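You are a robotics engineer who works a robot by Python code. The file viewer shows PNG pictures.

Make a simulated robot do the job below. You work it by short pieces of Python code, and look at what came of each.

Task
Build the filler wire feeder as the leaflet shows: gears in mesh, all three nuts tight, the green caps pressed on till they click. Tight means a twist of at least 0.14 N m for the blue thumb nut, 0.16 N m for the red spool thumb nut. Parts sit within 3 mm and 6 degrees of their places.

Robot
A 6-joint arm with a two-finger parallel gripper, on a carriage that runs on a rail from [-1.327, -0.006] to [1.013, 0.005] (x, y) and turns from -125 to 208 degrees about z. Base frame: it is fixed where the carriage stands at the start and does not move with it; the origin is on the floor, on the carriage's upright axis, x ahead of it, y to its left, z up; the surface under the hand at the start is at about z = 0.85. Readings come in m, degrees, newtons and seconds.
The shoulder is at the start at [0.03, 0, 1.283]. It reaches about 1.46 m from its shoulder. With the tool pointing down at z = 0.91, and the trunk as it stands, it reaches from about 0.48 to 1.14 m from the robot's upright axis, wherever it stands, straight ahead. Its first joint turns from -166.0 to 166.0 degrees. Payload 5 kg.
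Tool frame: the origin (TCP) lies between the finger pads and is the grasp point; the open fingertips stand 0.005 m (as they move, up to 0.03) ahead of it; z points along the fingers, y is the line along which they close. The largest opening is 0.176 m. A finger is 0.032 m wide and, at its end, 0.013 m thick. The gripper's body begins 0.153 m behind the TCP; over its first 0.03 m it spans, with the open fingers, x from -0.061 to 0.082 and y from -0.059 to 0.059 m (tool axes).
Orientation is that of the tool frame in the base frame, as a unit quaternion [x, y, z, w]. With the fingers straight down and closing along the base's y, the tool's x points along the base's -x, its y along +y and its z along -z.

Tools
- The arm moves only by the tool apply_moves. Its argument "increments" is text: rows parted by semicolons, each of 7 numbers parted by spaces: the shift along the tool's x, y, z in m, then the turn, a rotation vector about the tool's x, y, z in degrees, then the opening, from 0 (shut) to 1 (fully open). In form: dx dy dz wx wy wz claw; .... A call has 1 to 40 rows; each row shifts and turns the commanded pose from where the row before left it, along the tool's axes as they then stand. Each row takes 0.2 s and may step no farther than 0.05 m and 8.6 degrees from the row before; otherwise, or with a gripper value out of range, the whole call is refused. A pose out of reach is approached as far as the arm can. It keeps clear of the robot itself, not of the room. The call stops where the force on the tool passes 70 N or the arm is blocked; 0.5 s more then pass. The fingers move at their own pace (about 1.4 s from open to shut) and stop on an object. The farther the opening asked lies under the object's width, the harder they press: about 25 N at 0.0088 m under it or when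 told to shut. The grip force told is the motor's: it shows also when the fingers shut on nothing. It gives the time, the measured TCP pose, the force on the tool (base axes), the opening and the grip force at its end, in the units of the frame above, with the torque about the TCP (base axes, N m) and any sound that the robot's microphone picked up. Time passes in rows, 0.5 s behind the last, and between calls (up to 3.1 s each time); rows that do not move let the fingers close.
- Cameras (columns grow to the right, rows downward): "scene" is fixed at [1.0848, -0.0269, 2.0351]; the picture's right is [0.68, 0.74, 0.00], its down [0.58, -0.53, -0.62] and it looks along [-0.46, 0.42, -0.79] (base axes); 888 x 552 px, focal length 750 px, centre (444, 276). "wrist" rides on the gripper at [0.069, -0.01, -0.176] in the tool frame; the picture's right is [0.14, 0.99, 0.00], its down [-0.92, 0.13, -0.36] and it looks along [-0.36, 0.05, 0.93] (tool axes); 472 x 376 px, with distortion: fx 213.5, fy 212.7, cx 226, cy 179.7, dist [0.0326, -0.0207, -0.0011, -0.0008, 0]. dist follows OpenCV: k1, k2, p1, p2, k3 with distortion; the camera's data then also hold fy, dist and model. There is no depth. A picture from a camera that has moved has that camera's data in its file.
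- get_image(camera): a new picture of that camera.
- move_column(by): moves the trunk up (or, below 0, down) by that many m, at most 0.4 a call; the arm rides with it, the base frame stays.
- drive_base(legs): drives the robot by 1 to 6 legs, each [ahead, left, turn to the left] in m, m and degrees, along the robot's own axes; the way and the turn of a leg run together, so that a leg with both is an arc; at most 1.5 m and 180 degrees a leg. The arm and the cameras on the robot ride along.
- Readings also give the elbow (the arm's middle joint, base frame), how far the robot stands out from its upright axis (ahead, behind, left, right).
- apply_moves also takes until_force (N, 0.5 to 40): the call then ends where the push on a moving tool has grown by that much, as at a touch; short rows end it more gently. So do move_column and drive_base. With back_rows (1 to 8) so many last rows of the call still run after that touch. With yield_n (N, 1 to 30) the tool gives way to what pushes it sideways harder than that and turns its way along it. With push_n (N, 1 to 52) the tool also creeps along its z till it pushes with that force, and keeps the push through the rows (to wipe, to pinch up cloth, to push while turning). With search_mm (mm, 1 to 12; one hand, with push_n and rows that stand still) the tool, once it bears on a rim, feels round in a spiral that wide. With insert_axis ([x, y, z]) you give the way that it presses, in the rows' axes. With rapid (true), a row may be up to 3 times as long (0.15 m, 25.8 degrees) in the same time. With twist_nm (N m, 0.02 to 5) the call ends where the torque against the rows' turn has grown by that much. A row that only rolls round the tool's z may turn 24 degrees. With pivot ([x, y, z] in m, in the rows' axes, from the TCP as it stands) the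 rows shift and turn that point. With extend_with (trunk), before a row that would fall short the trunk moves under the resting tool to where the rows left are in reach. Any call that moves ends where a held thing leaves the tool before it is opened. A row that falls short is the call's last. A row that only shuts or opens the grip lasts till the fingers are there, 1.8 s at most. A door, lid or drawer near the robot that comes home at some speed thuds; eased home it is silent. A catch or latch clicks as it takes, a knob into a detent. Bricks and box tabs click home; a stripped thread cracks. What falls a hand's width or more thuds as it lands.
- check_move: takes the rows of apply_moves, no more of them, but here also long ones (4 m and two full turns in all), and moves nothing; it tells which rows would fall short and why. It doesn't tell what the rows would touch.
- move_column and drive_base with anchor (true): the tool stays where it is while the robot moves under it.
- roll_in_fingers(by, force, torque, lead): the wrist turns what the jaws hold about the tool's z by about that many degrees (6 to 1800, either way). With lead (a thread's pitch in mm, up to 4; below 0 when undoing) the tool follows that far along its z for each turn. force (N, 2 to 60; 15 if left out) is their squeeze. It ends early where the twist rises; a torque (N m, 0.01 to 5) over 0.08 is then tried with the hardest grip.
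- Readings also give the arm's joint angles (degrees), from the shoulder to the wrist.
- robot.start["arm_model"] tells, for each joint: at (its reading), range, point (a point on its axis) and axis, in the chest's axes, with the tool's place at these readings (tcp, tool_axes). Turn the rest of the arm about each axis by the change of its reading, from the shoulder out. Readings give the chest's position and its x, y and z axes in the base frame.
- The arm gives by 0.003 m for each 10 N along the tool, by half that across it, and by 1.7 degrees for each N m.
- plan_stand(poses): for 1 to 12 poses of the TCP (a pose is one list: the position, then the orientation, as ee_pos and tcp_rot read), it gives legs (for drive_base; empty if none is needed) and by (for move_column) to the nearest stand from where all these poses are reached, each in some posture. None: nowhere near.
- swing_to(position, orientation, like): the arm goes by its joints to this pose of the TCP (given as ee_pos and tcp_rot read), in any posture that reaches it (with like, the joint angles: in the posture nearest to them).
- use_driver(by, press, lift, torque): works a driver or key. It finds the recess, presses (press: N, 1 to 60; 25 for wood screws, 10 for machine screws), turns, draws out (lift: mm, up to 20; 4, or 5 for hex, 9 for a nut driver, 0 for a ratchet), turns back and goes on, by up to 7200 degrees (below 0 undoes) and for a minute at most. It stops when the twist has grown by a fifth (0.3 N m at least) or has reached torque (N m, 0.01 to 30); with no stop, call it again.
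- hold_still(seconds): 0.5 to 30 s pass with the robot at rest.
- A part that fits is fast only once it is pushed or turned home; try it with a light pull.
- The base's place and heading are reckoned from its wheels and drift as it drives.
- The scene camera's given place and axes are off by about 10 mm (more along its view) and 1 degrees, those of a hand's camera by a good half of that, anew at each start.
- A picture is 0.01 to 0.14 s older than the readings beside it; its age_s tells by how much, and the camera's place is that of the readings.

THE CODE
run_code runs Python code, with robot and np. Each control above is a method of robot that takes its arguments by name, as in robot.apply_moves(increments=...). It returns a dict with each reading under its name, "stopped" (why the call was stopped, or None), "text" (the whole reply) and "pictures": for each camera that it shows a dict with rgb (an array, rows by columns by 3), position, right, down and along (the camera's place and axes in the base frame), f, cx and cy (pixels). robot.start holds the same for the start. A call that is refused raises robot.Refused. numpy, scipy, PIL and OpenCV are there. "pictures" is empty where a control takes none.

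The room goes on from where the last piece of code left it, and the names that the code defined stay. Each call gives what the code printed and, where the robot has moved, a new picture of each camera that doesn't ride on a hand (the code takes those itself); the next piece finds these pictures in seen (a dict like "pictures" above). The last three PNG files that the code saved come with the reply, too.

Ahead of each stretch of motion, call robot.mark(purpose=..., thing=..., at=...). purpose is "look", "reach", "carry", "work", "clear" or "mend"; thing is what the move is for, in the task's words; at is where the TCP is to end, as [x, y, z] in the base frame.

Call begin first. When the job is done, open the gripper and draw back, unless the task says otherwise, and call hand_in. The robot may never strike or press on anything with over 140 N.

Request:
begin()

```text
The code runs in /workdir/runs/start0.
time_s: 0.0
ee_pos: [0.4735, 0.5913, 1.2166]
tcp_rot: [-0.001, 1.0, 0.0, 0.0]
force: [-0.4, 0.1, -0.5]
wrist_torque: [0.01, 0.02, 0.02]
width: 0.1759
grasp_force: 0.1
joint angles: [-53.2, 29.2, 0.0, 102.3, 0.0, 48.4, 53.2]
elbow: [0.2438, 0.2848, 1.8261]
trunk travel left (down, up): [-0.25, 0.1]
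robot x, y, heading: [-0.0017, 0.0025, -0.0]
stands out: [1.244, 1.557, 0.711, 0.247]
chest position: [0.0013, 0.0009, 1.2825]
chest axes: [[1.0, 0.0, 0.0], [0.0, 1.0, 0.0], [0.0, 0.0, 1.0]]
at 0 s; pictures: scene
```

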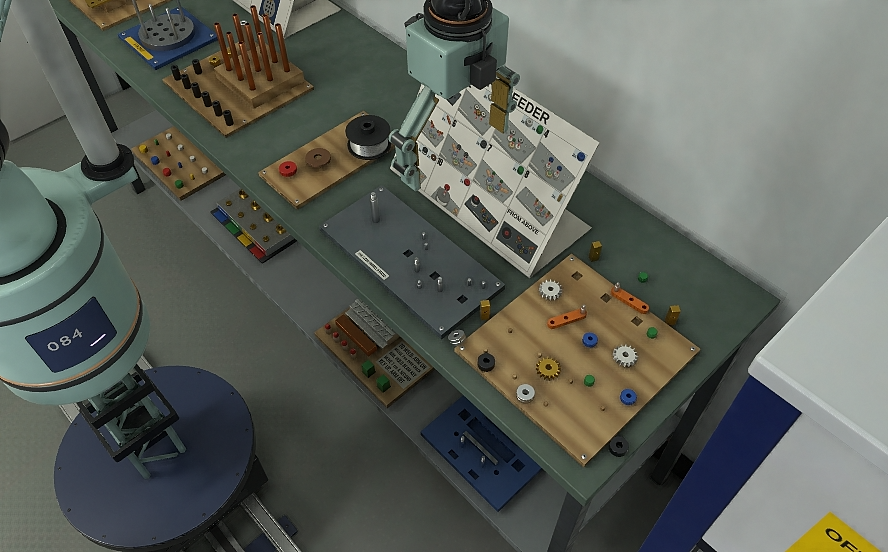

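```python
from PIL import Image
import cv2, json
print({k:v for k,v in robot.start.items() if k not in('pictures','text')})
print(robot.start['text'])
r=robot.get_image(camera='wrist')
print(r['text'])
w=r['pictures']['wrist']
print({k:v for k,v in w.items() if k!='rgb'})
Image.fromarray(w['rgb']).resize((472*3,376*3),Image.LANCZOS).save('w0.png')
s=robot.get_image(camera='scene')['pictures']['scene']
print({k:v for k,v in s.items() if k!='rgb'})
Image.fromarray(s['rgb'][70:290,380:620]).resize((1200,1100),Image.LANCZOS).save('s_leaf.png')
Image.fromarray(s['rgb'][220:480,430:730]).resize((1200,1040),Image.LANCZOS).save('s_parts.png')
```

```text
{'stopped': None, 'time_s': 0.0, 'ee_pos': [0.4735, 0.5913, 1.2166], 'tcp_rot': [-0.001, 1.0, 0.0, 0.0], 'force': [-0.4, 0.1, -0.5], 'wrist_torque': [0.01, 0.02, 0.02], 'width': 0.1759, 'grasp_force': 0.1, 'joint angles': [-53.2, 29.2, 0.0, 102.3, 0.0, 48.4, 53.2], 'elbow': [0.2438, 0.2848, 1.8261], 'trunk travel left (down, up)': [-0.25, 0.1], 'robot x, y, heading': [-0.0017, 0.0025, -0.0], 'stands out': [1.244, 1.557, 0.711, 0.247], 'chest position': [0.0013, 0.0009, 1.2825], 'chest axes': [[1.0, 0.0, 0.0], [0.0, 1.0, 0.0], [0.0, 0.0, 1.0]], 'arm_model': {'at': [-53.17, 29.22, 0.0, 102.34, 0.0, 48.44, 53.16], 'range': [[-164.0, 164.0], [-84.0, 118.0], [0.0, 0.0], [2.0, 147.0], [-164.0, 164.0], [-115.0, 115.0], [-172.0, 172.0]], 'point': [[0.03, 0.0, -0.178], [0.03, 0.0, 0.0], [0.087, 0.0762, 0.1701], [0.2437, 0.2853, 0.545], [0.3291, 0.3993, 0.4788], [0.4726, 0.5909, 0.2665], [0.4726, 0.5909, 0.1965]], 'axis': [[0.0, 0.0, -1.0], [-0.8004, 0.5995, 0.0], [0.0, 0.0, 0.0], [-0.8004, 0.5995, 0.0], [0.4486, 0.5989, -0.6635], [-0.8004, 0.5995, -0.0001], [0.0001, 0.0, -1.0]], 'slides': [False, False, False, False, False, False, False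], 'tcp': [0.4726, 0.5909, -0.0665], 'tool_axes': [[-1.0, -0.0001, -0.0001], [-0.0001, 1.0, 0.0], [0.0001, 0.0, -1.0]]}}
time_s: 0.0
ee_pos: [0.4735, 0.5913, 1.2166]
tcp_rot: [-0.001, 1.0, 0.0, 0.0]
force: [-0.4, 0.1, -0.5]
wrist_torque: [0.01, 0.02, 0.02]
width: 0.1759
grasp_force: 0.1
joint angles: [-53.2, 29.2, 0.0, 102.3, 0.0, 48.4, 53.2]
elbow: [0.2438, 0.2848, 1.8261]
trunk travel left (down, up): [-0.25, 0.1]
robot x, y, heading: [-0.0017, 0.0025, -0.0]
stands out: [1.244, 1.557, 0.711, 0.247]
chest position: [0.0013, 0.0009, 1.2825]
chest axes: [[1.0, 0.0, 0.0], [0.0, 1.0, 0.0], [0.0, 0.0, 1.0]]
taken
{'position': array([0.4051, 0.581 , 1.3924]), 'right': array([-0.1391,  0.9903, -0.0021]), 'down': array([0.9233, 0.1305, 0.361 ]), 'along': array([ 0.3578,  0.0483, -0.9326]), 'f': 213.5, 'cx': 226.0, 'cy': 179.7, 'fy': 212.7, 'dist': array([ 0.0326, -0.0207, -0.0011, -0.0008,  0.    ]), 'model': 'radial', 'age_s': 0.023}
{'position': array([ 1.0848, -0.0269,  2.0351]), 'right': array([0.6779, 0.7351, 0.    ]), 'down': array([ 0.5774, -0.5324, -0.619 ]), 'along': array([-0.455 ,  0.4196, -0.7854]), 'f': 749.7, 'cx': 444.0, 'cy': 276.0, 'age_s': 0.025}
at 0 s; pictures: w0.png, s_leaf.png, s_parts.png
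```

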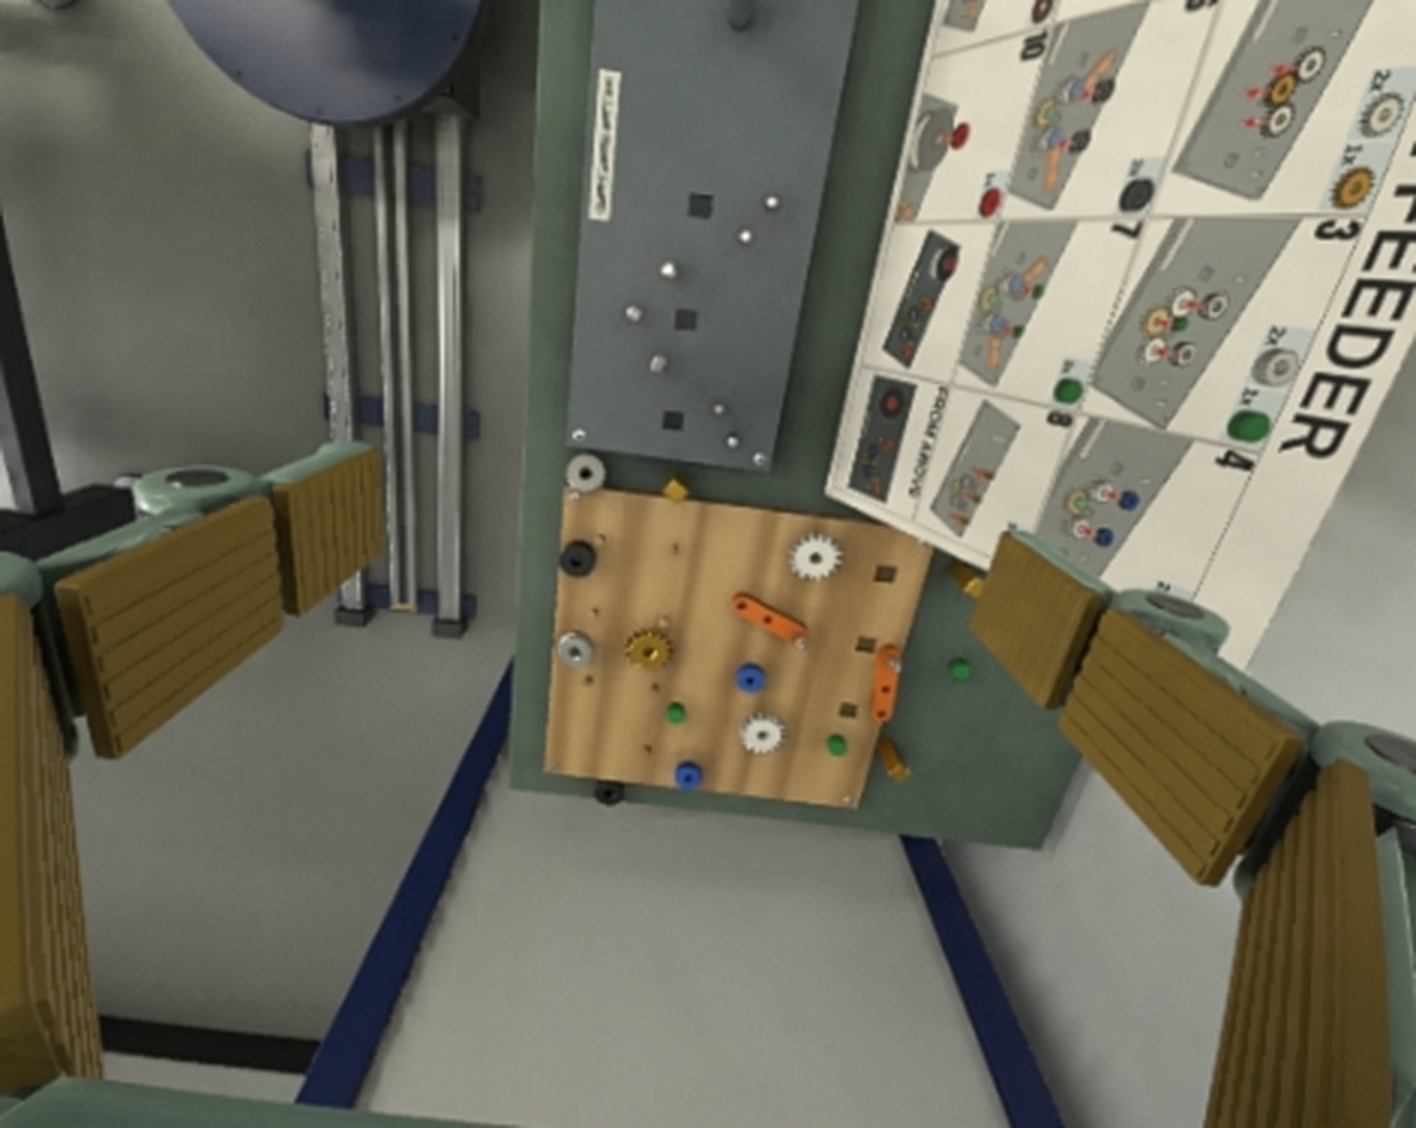

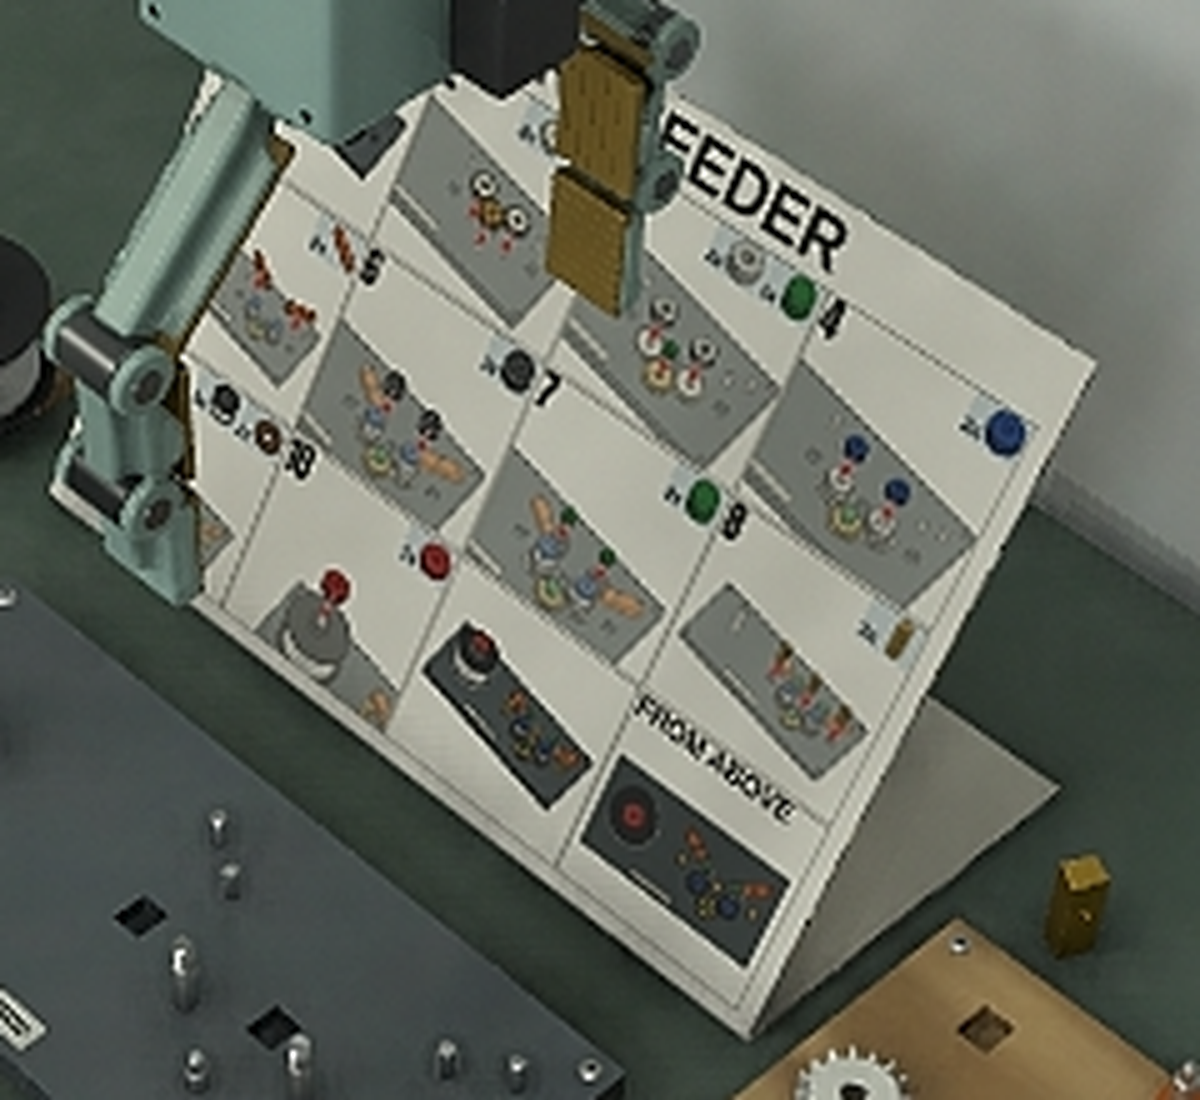

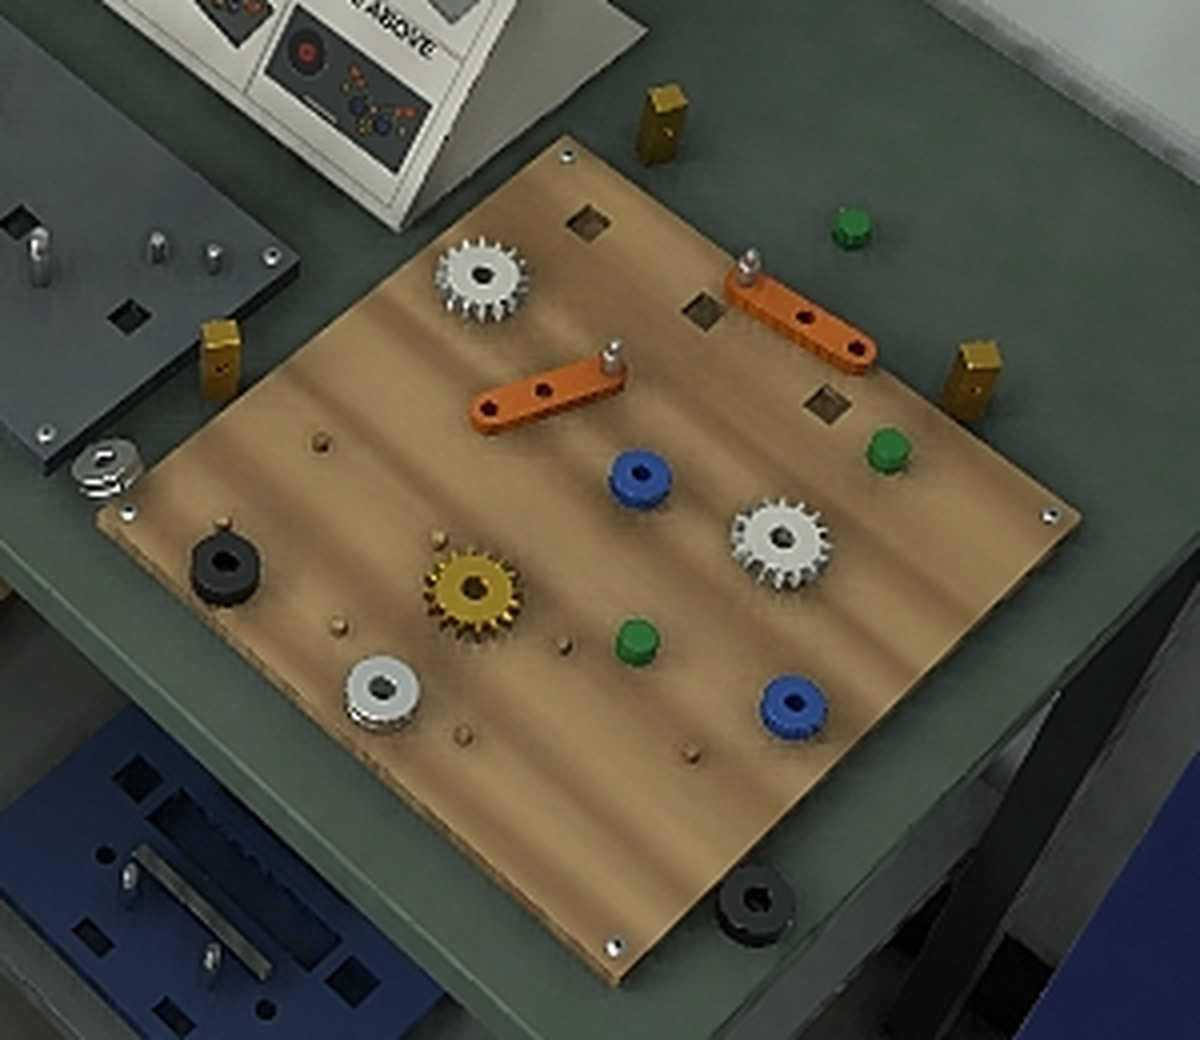

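```python
from scipy.spatial.transform import Rotation as Rot
def avg(cam,n=8):
    ps=[robot.get_image(camera=cam)['pictures'][cam] for i in range(n)]
    p=dict(ps[-1]); p['rgb']=np.mean([q['rgb'].astype(float) for q in ps],0)
    p['std']=np.std([q['rgb'].astype(float) for q in ps],0).mean()
    return p
def camR(p):
    R=np.array([p['right'],p['down'],p['along']],float).T
    u,_,vt=np.linalg.svd(R); return u@vt
def Kd(p):
    K=np.array([[p['f'],0,p['cx']],[0,p.get('fy',p['f']),p['cy']],[0,0,1.]])
    return K,np.array(p.get('dist',np.zeros(5)),float)
def ray(p,uv):
    K,d=Kd(p)
    n=cv2.undistortPoints(np.array(uv,float).reshape(-1,1,2),K,d).reshape(-1,2)
    v=np.c_[n,np.ones(len(n))]@camR(p).T
    return v/np.linalg.norm(v,axis=1,keepdims=True)
def onz(p,uv,z):
    v=ray(p,uv); o=np.array(p['position'])
    return (o+v*((z-o[2])/v[:,2])[:,None]).squeeze()
def proj(p,X):
    K,d=Kd(p); X=np.array(X,float).reshape(-1,3)
    Xc=(X-np.array(p['position']))@camR(p)
    return cv2.projectPoints(Xc,np.zeros(3),np.zeros(3),K,d)[0].reshape(-1,2).squeeze()
def tri(obs):
    A=np.zeros((3,3));b=np.zeros(3)
    for p,uv in obs:
        v=ray(p,uv)[0];M=np.eye(3)-np.outer(v,v);A+=M;b+=M@np.array(p['position'])
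    X=np.linalg.solve(A,b)
    return X,[np.round(proj(p,X)-uv,1) for p,uv in obs]
def crop(p,x0,y0,x1,y1,k,name,gain=1.0,grid=0):
    a=np.clip(p['rgb'][y0:y1,x0:x1]*gain,0,255).astype(np.uint8)
    a=cv2.resize(a,None,fx=k,fy=k,interpolation=cv2.INTER_LANCZOS4)
    if grid:
        for x in range((x0//grid+1)*grid,x1,grid):
            X=int((x-x0+.5)*k); cv2.line(a,(X,0),(X,10),(255,255,0),1); cv2.putText(a,str(x),(X+2,22),0,.4,(255,255,0),1)
        for y in range((y0//grid+1)*grid,y1,grid):
            Y=int((y-y0+.5)*k); cv2.line(a,(0,Y),(10,Y),(255,255,0),1); cv2.putText(a,str(y),(12,Y+4),0,.4,(255,255,0),1)
    Image.fromarray(a).save(name)
S0=avg('scene',12); W0=avg('wrist',12)
print(S0['std'],W0['std'])
np.set_printoptions(precision=4,suppress=True,linewidth=160)
pairs={'gearW1':((550.3,288.3),(271.5,185.3)),'gearW2':((625.2,354.3),(253.7,244.7)),'gearY':((548.2,366.7),(216,216.7)),
'blue1':((589.7,338),(249.7,225.7)),'blue2':((628,395.3),(229,258.3)),'screwT1':((583.3,456.2),(184,255)),'screwT2':((692.3,348.5),(282,266)),'screwT3':((461.3,348),(191,165)),'screwP1':((440.8,328),(192.5,144.5)),'screwP2':((497.5,284),(252.7,152.5))}
for k,(a,b) in pairs.items(): print(k,tri([(S0,a),(W0,b)]))
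crop(S0,240,90,520,350,4,'a.png',1.2,20)
crop(W0,150,0,472,290,4,'b.png',1.1,20)
```

```text
0.7145340714365522 4.250265034695107
gearW1 (array([0.5886, 0.7139, 0.9024]), [array([ 3.2, -1.7]), array([-2.2, -1.6])])
gearW2 (array([0.7764, 0.7059, 0.8957]), [array([ 2.9, -1.8]), array([-1.7, -1.4])])
gearY (array([0.7014, 0.5883, 0.8931]), [array([ 4.2, -1.6]), array([-2.3, -1.9])])
blue1 (array([0.7127, 0.6824, 0.9013]), [array([ 3. , -1.6]), array([-1.8, -1.4])])
blue2 (array([0.8328, 0.6439, 0.8961]), [array([ 3.2, -1.8]), array([-1.7, -1.4])])
screwT1 (array([0.8525, 0.511 , 0.8792]), [array([ 4.6, -1.7]), array([-2.1, -1.8])])
screwT2 (array([0.848 , 0.8078, 0.8875]), [array([ 1.6, -1.3]), array([-1.1, -0.8])])
screwT3 (array([0.5671, 0.5074, 0.8832]), [array([ 5.7, -0.8]), array([-3.1, -2.9])])
screwP1 (array([0.5133, 0.5072, 0.8889]), [array([ 6. , -0.5]), array([-3.4, -3.5])])
screwP2 (array([0.5128, 0.6518, 0.8974]), [array([ 4.4, -1.4]), array([-2.9, -2.4])])
at 0 s; pictures: a.png, b.png
```

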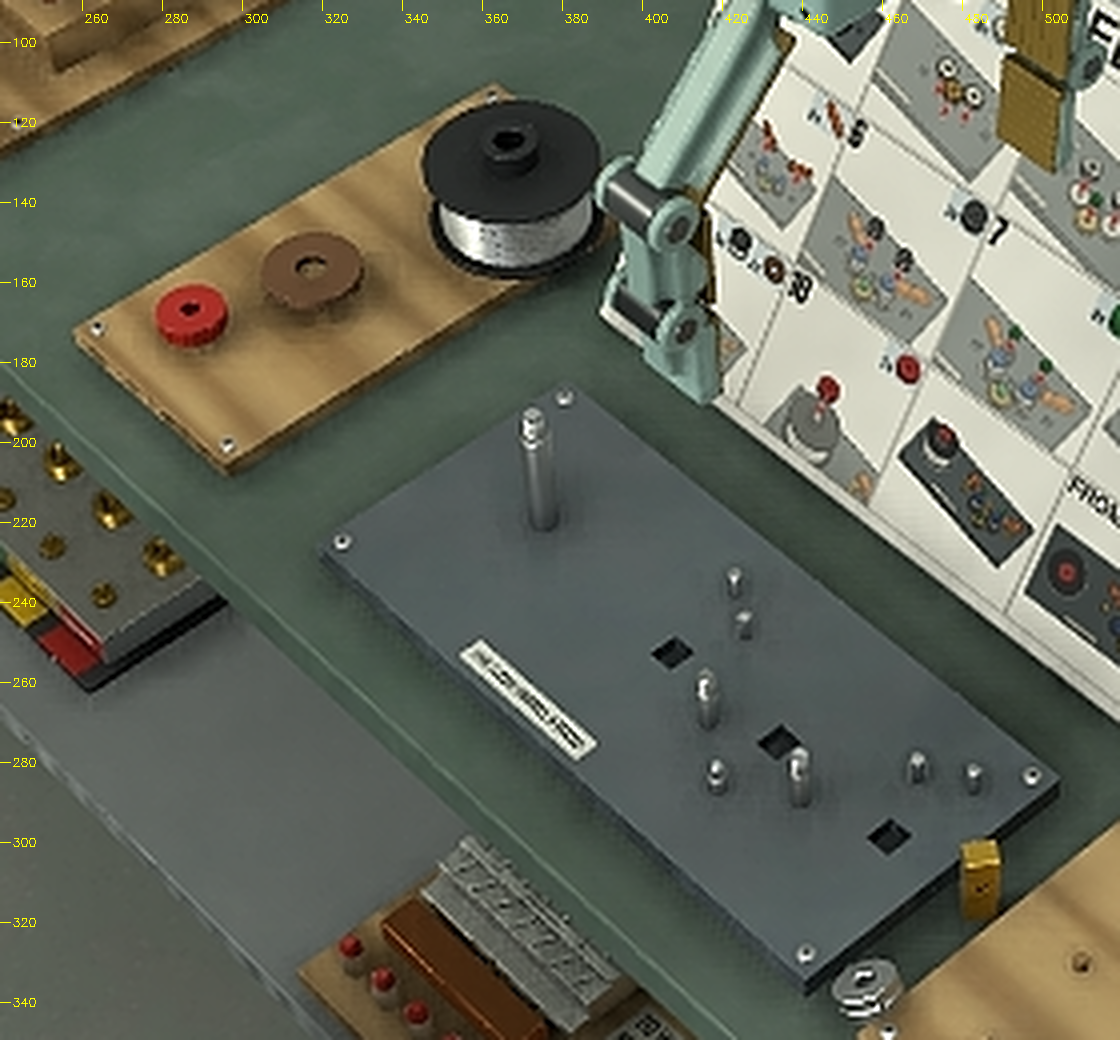

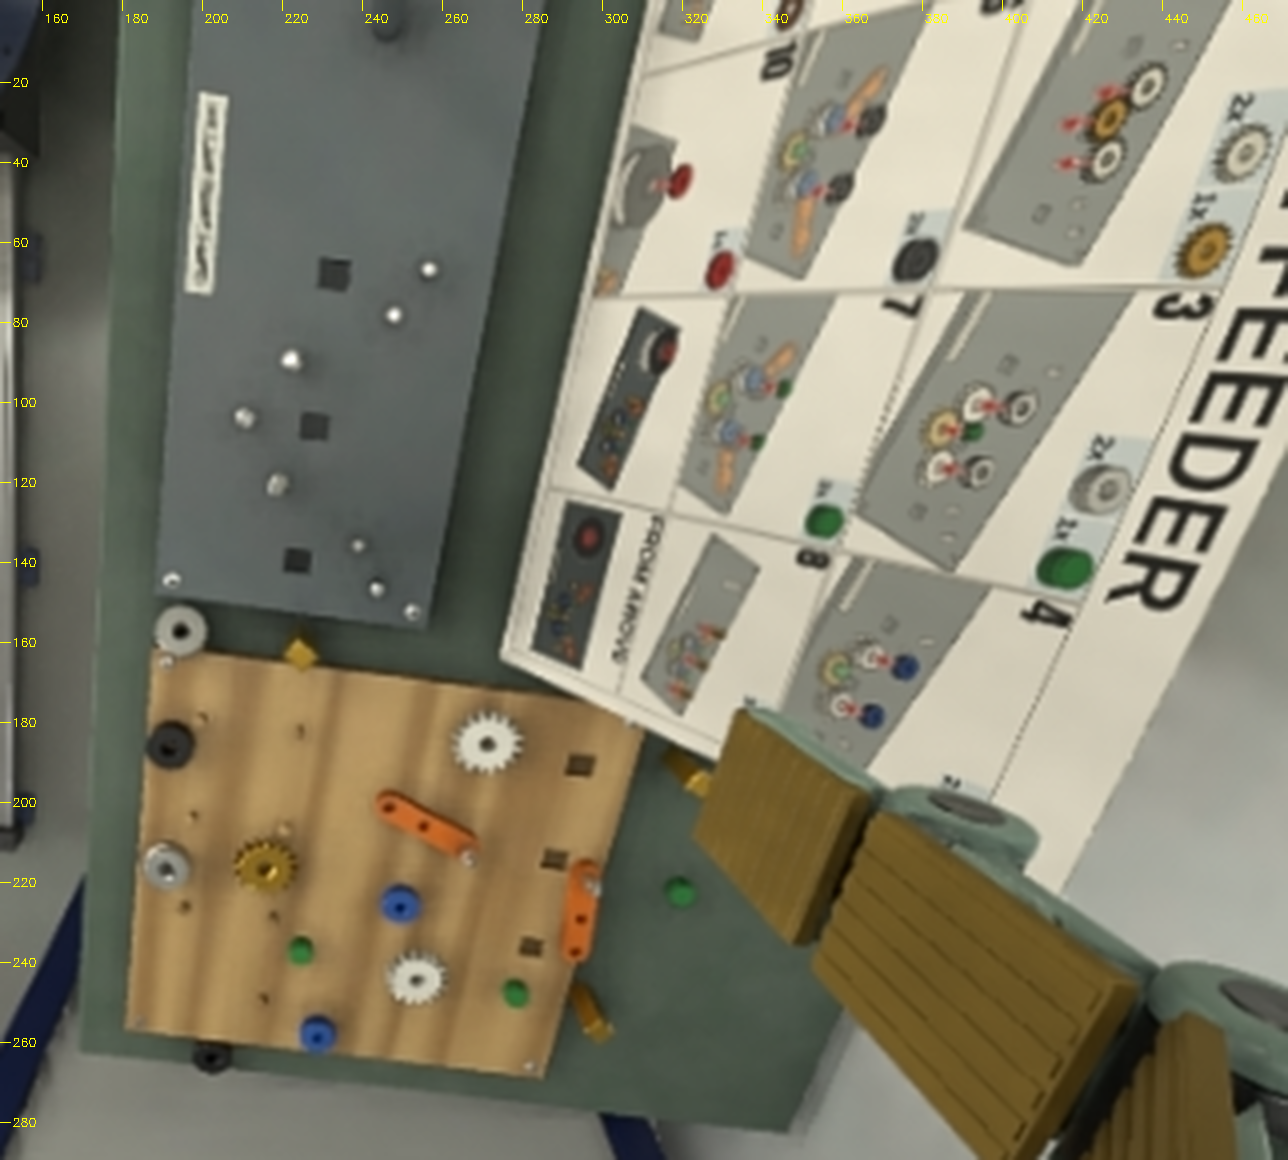

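```python
for k,uv in {'leafBL':(390,168),'leafBR':(530,277.5),'plateA':(318,229),'plateB':(382,187),'plateC':(504,287),'plateD':(441,338),'trayA':(454,350),'trayB':(585,467),'trayC':(700,350),'trayD':(571,255),'roll':(456,340),'guide1':(484.5,317),'guide2':(594.5,259),'guide3':(671.5,323),'cap':(643,278),'blk':(619,450),'red':(287,174),'brown':(317,166),'spool':(368,146)}.items():
    print(k,onz(S0,uv,0.855))
print(tri([(S0,(530,277.5)),(W0,(274.5,164))]))
# leaflet rectification: corners TL,TR,BR,BL in the scene picture
src=np.float32([[445,45],[599,142],[530,277.5],[390,168]])
dst=np.float32([[0,0],[1500,0],[1500,1150],[0,1150]])
H=cv2.getPerspectiveTransform(src,dst)
Image.fromarray(np.clip(cv2.warpPerspective(S0['rgb'].astype(np.float32),H,(1500,1150),flags=cv2.INTER_LANCZOS4)*1.2,0,255).astype(np.uint8)).save('a.png')
```

```text
leafBL [0.0898 0.7246 0.855 ]
leafBR [0.5206 0.7275 0.855 ]
plateA [0.1283 0.4938 0.855 ]
plateB [0.124  0.6727 0.855 ]
plateC [0.5021 0.6722 0.855 ]
plateD [0.5065 0.4988 0.855 ]
trayA [0.5425 0.4985 0.855 ]
trayB [0.859  0.5014 0.855 ]
trayC [0.8526 0.8348 0.855 ]
trayD [0.5373 0.8321 0.855 ]
roll [0.5289 0.5164 0.855 ]
guide1 [0.5276 0.5928 0.855 ]
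guide2 [0.5768 0.8593 0.855 ]
guide3 [0.7797 0.8455 0.855 ]
cap [0.6747 0.8927 0.855 ]
blk [0.878  0.5671 0.855 ]
red [-0.0521  0.5421  0.855 ]
brown [-0.0273  0.6072  0.855 ]
spool [-0.001   0.7344  0.855 ]
(array([0.5377, 0.7135, 0.8875]), [array([ 3. , -1.4]), array([-2.1, -1.6])])
at 0 s; pictures: a.png
```

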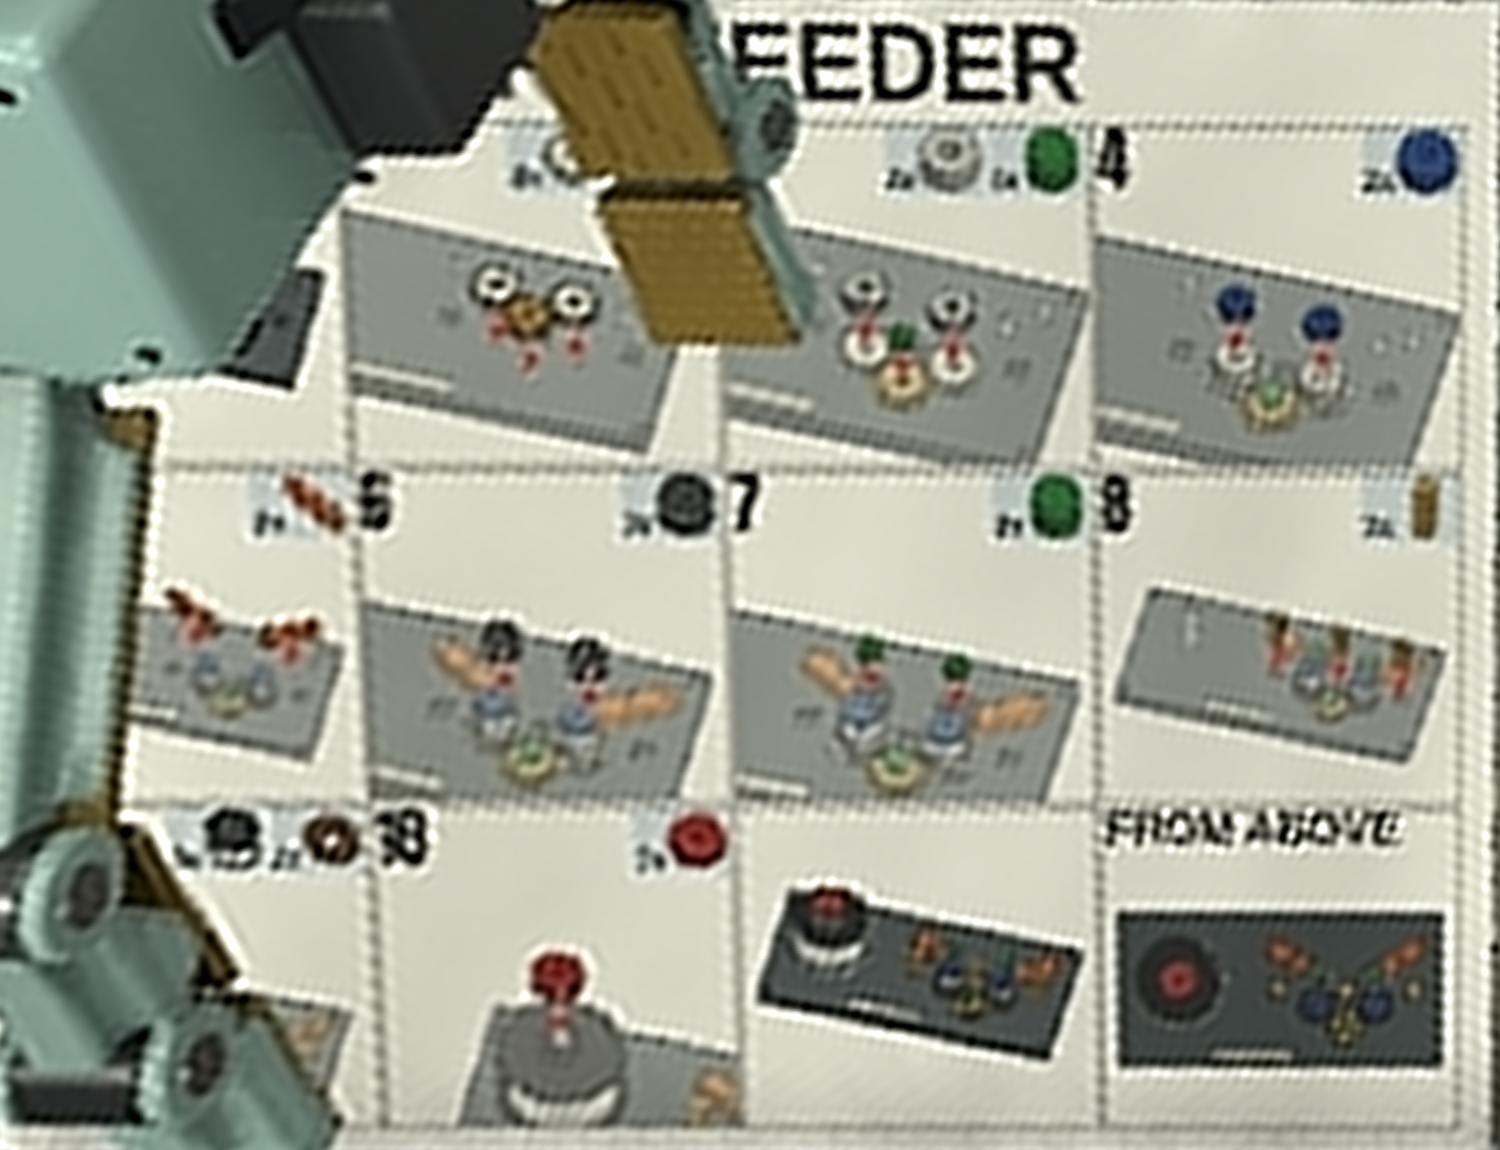

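```python
from scipy.spatial.transform import Slerp
R0=np.diag([-1.,1,-1])
def Rz(a): return Rot.from_euler('z',a,degrees=True).as_matrix()
def Rpsi(a): return Rz(a)@R0
def psi_of(R): 
    M=R@R0.T; return np.degrees(np.arctan2(M[1,0],M[0,0]))
def qof(psi): return list(Rot.from_matrix(Rpsi(psi)).as_quat())
print(robot.plan_stand(poses=[[0.79,0.85,0.9]+qof(0),[0.68,0.9,0.9]+qof(0),[-0.05,0.54,0.9]+qof(90),[0.4,0.54,0.9]+qof(90)])['text'])
robot.mark(purpose='reach',thing='yellow gear',at=[0.673,0.591,1.217])
r=robot.drive_base(legs=[[0.2,0,0]])
print(r['text'])
LOG=[]
def snap(name,n=10):
    p=avg('wrist',n); p['name']=name
    p['tcp']=np.array(last['ee_pos']); p['Rt']=Rot.from_quat(last['tcp_rot']).as_matrix(); p['width']=last['width']
    p['cmd_p']=cmd['p'].copy(); p['cmd_R']=cmd['R'].copy()
    W[name]=p; return p
W={}
last=r
cmd={'p':np.array(r['ee_pos']),'R':Rot.from_quat(r['tcp_rot']).as_matrix(),'g':1.0}
p=snap('A')
print({k:v for k,v in p.items() if k!='rgb'})
S1=avg('scene',6)
crop(p,100,0,400,260,4,'b.png',1.1,20)
Image.fromarray(np.clip(cv2.warpPerspective(S1['rgb'].astype(np.float32),H,(1500,1150),flags=cv2.INTER_CUBIC)*1.2,0,255).astype(np.uint8)).save('a.png')
```

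```text
legs: [[0.4518, 0.0021, 0.0]]
by: 0.0
time_s: 1.9
ee_pos: [0.6806, 0.5913, 1.2163]
tcp_rot: [-0.001, 1.0, 0.0, 0.0]
force: [-0.2, 0.3, 0.9]
wrist_torque: [0.02, 0.05, -0.04]
width: 0.1759
grasp_force: 0.0
joint angles: [-53.2, 29.2, 0.0, 102.3, 0.0, 48.5, 53.1]
elbow: [0.4503, 0.2855, 1.8282]
trunk travel left (down, up): [-0.25, 0.1]
robot x, y, heading: [0.2033, -0.0031, -0.0]
stands out: [1.038, 1.764, 0.711, 0.247]
chest position: [0.2058, 0.0004, 1.283]
chest axes: [[1.0, -0.0013, -0.0001], [0.0013, 1.0, 0.0], [0.0001, 0.0, 1.0]]
{'position': array([0.6117, 0.5819, 1.3921]), 'right': array([-0.138 ,  0.9904,  0.001 ]), 'down': array([0.9227, 0.1282, 0.3636]), 'along': array([ 0.36  ,  0.0511, -0.9316]), 'f': 213.5, 'cx': 226.0, 'cy': 179.7, 'fy': 212.7, 'dist': array([ 0.0326, -0.0207, -0.0011, -0.0008,  0.    ]), 'model': 'radial', 'age_s': 0.028, 'std': np.float64(4.70322023345512), 'name': 'A', 'tcp': array([0.6806, 0.5913, 1.2163]), 'Rt': array([[-1.   , -0.002,  0.   ],
       [-0.002,  1.   ,  0.   ],
       [-0.   ,  0.   , -1.   ]]), 'width': 0.1759, 'cmd_p': array([0.6806, 0.5913, 1.2163]), 'cmd_R': array([[-1.   , -0.002,  0.   ],
       [-0.002,  1.   ,  0.   ],
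       [-0.   ,  0.   , -1.   ]])}
at 2 s; pictures: scene, b.png, a.png
```

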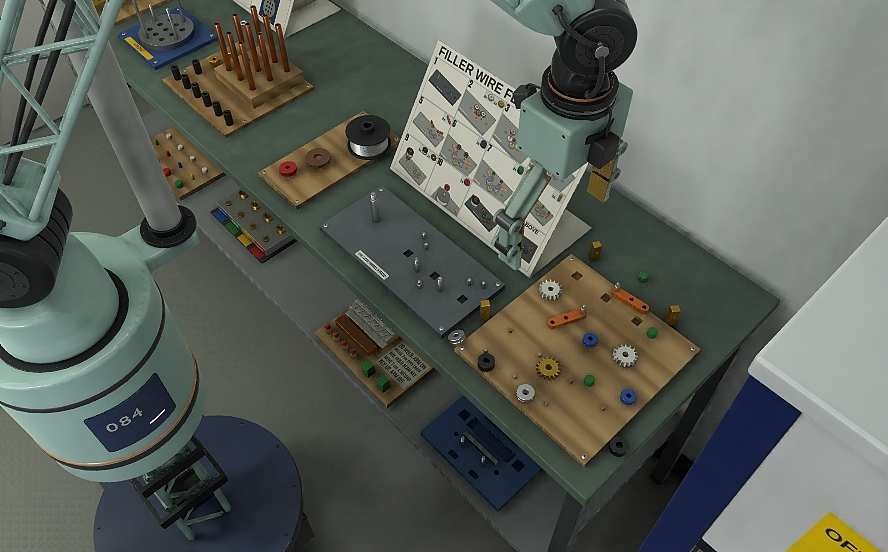

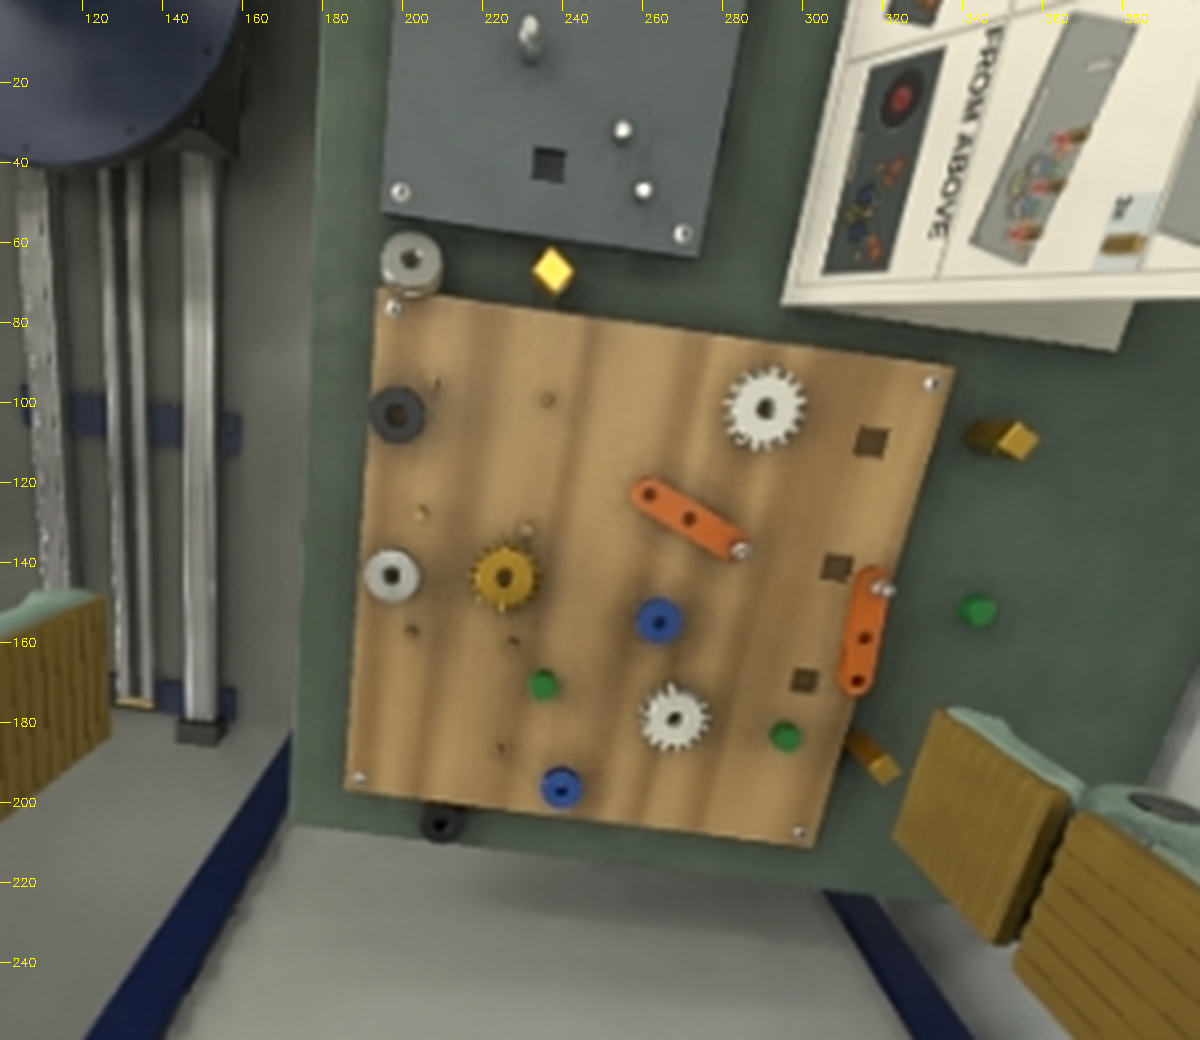

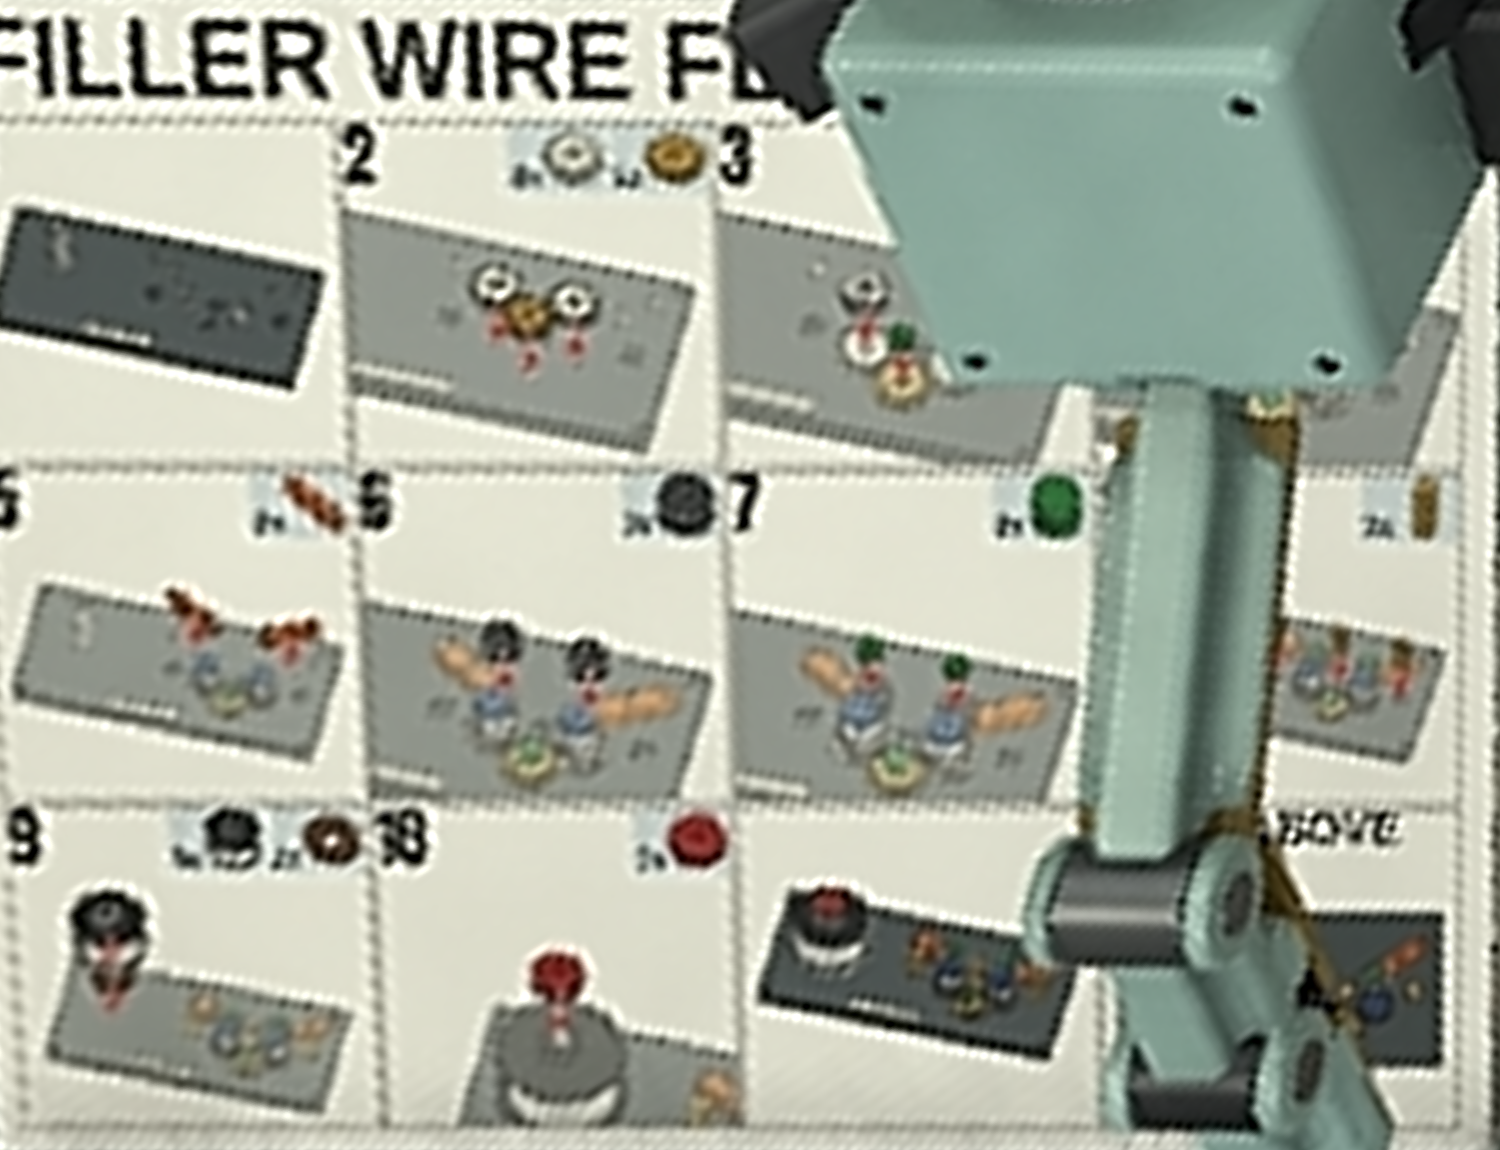

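```python
A=W['A']
pairs={'gearW1':((290.3,101.2),(271,185.2)),'gearW2':((267.5,178.7),(253.2,244.2)),'gearY':((225,143.3),(215.5,216.5)),
'blue1':((263.7,154.5),(249.2,225.7)),'blue2':((239.3,196.3),(228.5,258)),'screwT2':((298.7,207),(281.5,265.7)),'screwT3':((197.2,76),(190.5,164.7)),'screwP1':((199.2,47),(192,144)),'screwP2':((269.7,57.3),(252.2,152)),
'sq':((236,40.2),(223.3,139.2))}
for k,(a,b) in pairs.items(): print(k,tri([(A,a),(W0,b)]))
print(onz(A,[(231,131.5),(227.5,159.5),(225,143.3)],0.868))
```

```text
gearW1 (array([0.6023, 0.7272, 0.8757]), [array([-0.3, -0. ]), array([0.2, 0. ])])
gearW2 (array([0.7935, 0.7155, 0.8763]), [array([-0.2, -0. ]), array([0.2, 0.1])])
gearY (array([0.7175, 0.5945, 0.874 ]), [array([-0.1, -0. ]), array([0.1, 0. ])])
blue1 (array([0.731 , 0.6922, 0.8787]), [array([-0.3, -0. ]), array([0.2, 0.1])])
blue2 (array([0.8533, 0.6513, 0.8766]), [array([-0.3, -0.1]), array([0.2, 0.1])])
screwT2 (array([0.8668, 0.8198, 0.8684]), [array([-0.4, -0.1]), array([0.4, 0.1])])
screwT3 (array([0.5795, 0.5127, 0.8637]), [array([-0.4, -0.1]), array([0.3, 0. ])])
screwP1 (array([0.5245, 0.5125, 0.8665]), [array([-0.4, -0.1]), array([0.4, 0. ])])
screwP2 (array([0.5229, 0.6633, 0.8693]), [array([-0.4, -0. ]), array([0.3, 0.1])])
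sq (array([0.5017, 0.5875, 0.8668]), [array([-0.4, -0.1]), array([0.3, 0. ])])
[[0.6883 0.6053 0.868 ]
 [0.759  0.6068 0.868 ]
 [0.7187 0.5949 0.868 ]]
at 2 s; pictures: none, as the robot has not moved
```

```python
WMAX=0.176
def rows_from(poses,start=None):
    p,R=(cmd['p'],cmd['R']) if start is None else start
    out=[]
    for (q,Q,g) in poses:
        d=R.T@(q-p); w=Rot.from_matrix(R.T@Q).as_rotvec(degrees=True)
        out.append(' '.join(['%.6f'%v for v in d]+['%.4f'%v for v in w]+['%.4f'%np.clip(g,0,1)]))
        p,R=q,Q
    return '; '.join(out)
def show(r):
    R=Rot.from_quat(r['tcp_rot']).as_matrix()
    print('t %.1f'%r['time_s'],'pos',r['ee_pos'],'psi %.2f'%psi_of(R),'zax',np.round(R[:,2],4),'F',r['force'],'T',r['wrist_torque'],'w',r['width'],'gf',r['grasp_force'],'stop',r['stopped'])
    std=('time_s','ee_pos','tcp_rot','force:','wrist_torque','width','grasp_force','joint angles','elbow','trunk travel','robot x','stands out','chest')
    for l in r['text'].split('\n'):
        if not l.startswith(std): print('   >',l)
def run(poses,**kw):
    global last
    r=robot.apply_moves(increments=rows_from(poses),**kw); last=r
    cmd['p'],cmd['R'],cmd['g']=np.array(poses[-1][0],float),poses[-1][1],poses[-1][2]
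    LOG.append({k:v for k,v in r.items() if k!='pictures'}); show(r)
    print('   meas-cmd mm',np.round((np.array(r['ee_pos'])-cmd['p'])*1000,1))
    return r
def plan(wps,g=None,vmax=0.042,wmax=7.8,blend=0.03,gspan=(0,1),acc=0.012,vend=0.004,R_end=None):
    """wps: list of (pos, psi); rounded corners, eased speed; g: opening at the end (0..1)"""
    psi0=psi_of(cmd['R']); psi0=psi0+360*round((cmd.get('psi',psi0)-psi0)/360)
    L=vmax/wmax
    P=[np.r_[cmd['p'],psi0*L]]+[np.r_[np.array(p,float),a*L] for p,a in wps]
    pts=[P[0]]
    for i in range(1,len(P)-1):
        a,b,c=P[i-1],P[i],P[i+1]
        la,lc=np.linalg.norm((b-a)[:3]),np.linalg.norm((c-b)[:3])
        fa=min(.5,blend/max(la,1e-6)); fc=min(.5,blend/max(lc,1e-6))
        s=b+(a-b)*fa; e=b+(c-b)*fc
        pts+= list(np.linspace(pts[-1],s,30)[1:])
        for t in np.linspace(0,1,30)[1:]: pts.append((1-t)**2*s+2*t*(1-t)*b+t*t*e)
    pts+=list(np.linspace(pts[-1],P[-1],60)[1:]); pts=np.array(pts)
    d=np.diff(pts,axis=0); ds=np.maximum(np.linalg.norm(d[:,:3],axis=1),abs(d[:,3])); s=np.r_[0,np.cumsum(ds)]; T=s[-1]
    n=1
    while True:
        st=np.array([min(vmax,acc*(i+1)*.8,vend+acc*(n-1-i)*.8) for i in range(n)])
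        if st.sum()>=T: break
        n+=1
    ss=np.cumsum(st)*T/st.sum()
    g0=cmd['g']; g=g0 if g is None else g
    # take out any lean of the commanded pose along the way
    E=Rot.from_matrix(cmd['R']@Rpsi(psi0).T).as_rotvec()
    E1=np.zeros(3) if R_end is None else Rot.from_matrix(R_end@Rpsi(wps[-1][1]).T).as_rotvec()
    out=[]
    for k,x in enumerate(ss):
        q=np.array([np.interp(x,s,pts[:,j]) for j in range(4)]); f=(k+1)/n
        fg=np.clip((f-gspan[0])/(gspan[1]-gspan[0]),0,1)
        out.append((q[:3],Rot.from_rotvec(E*(1-f)+E1*f).as_matrix()@Rpsi(q[3]/L),g0+(g-g0)*fg))
    return out
def go(wps,w=None,**kw):
    ps=plan(wps,None if w is None else w/WMAX,**kw)
    r=run(ps); cmd['psi']=wps[-1][1]; return r
cmd['R']=Rpsi(0.1); cmd['psi']=0
robot.mark(purpose='reach',thing='yellow gear',at=[0.714,0.593,0.955])
go([([0.714,0.593,0.955],-10)],w=0.062,gspan=(0,.7))
print(last['text'])
p=snap('B'); crop(p,0,0,472,376,3,'b.png',1.1,20)
```

```text
t 4.5 pos [0.7131, 0.5927, 0.9535] psi -10.33 zax [-0.0038  0.0024 -1.    ] F [-0.1, -0.7, -0.1] T [0.0, 0.0, 0.0] w 0.0622 gf 0.0 stop None
   > joints allow a turn about the tool's z of: [110.0, -230.0]
   meas-cmd mm [-0.9 -0.3 -1.5]
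time_s: 4.5
ee_pos: [0.7131, 0.5927, 0.9535]
tcp_rot: [0.09, 0.996, 0.001, -0.002]
force: [-0.1, -0.7, -0.1]
wrist_torque: [0.0, 0.0, 0.0]
width: 0.0622
grasp_force: 0.0
joint angles: [-51.1, 47.6, 0.0, 105.8, 0.5, 26.8, 60.9]
elbow: [0.5564, 0.4018, 1.6883]
joints allow a turn about the tool's z of: [110.0, -230.0]
trunk travel left (down, up): [-0.25, 0.1]
robot x, y, heading: [0.2047, 0.0004, -0.2]
stands out: [1.037, 1.764, 0.664, 0.247]
chest position: [0.2071, 0.0016, 1.2828]
chest axes: [[1.0, -0.0013, 0.0], [0.0013, 1.0, 0.0001], [0.0, -0.0001, 1.0]]
at 4 s; pictures: scene, b.png
```

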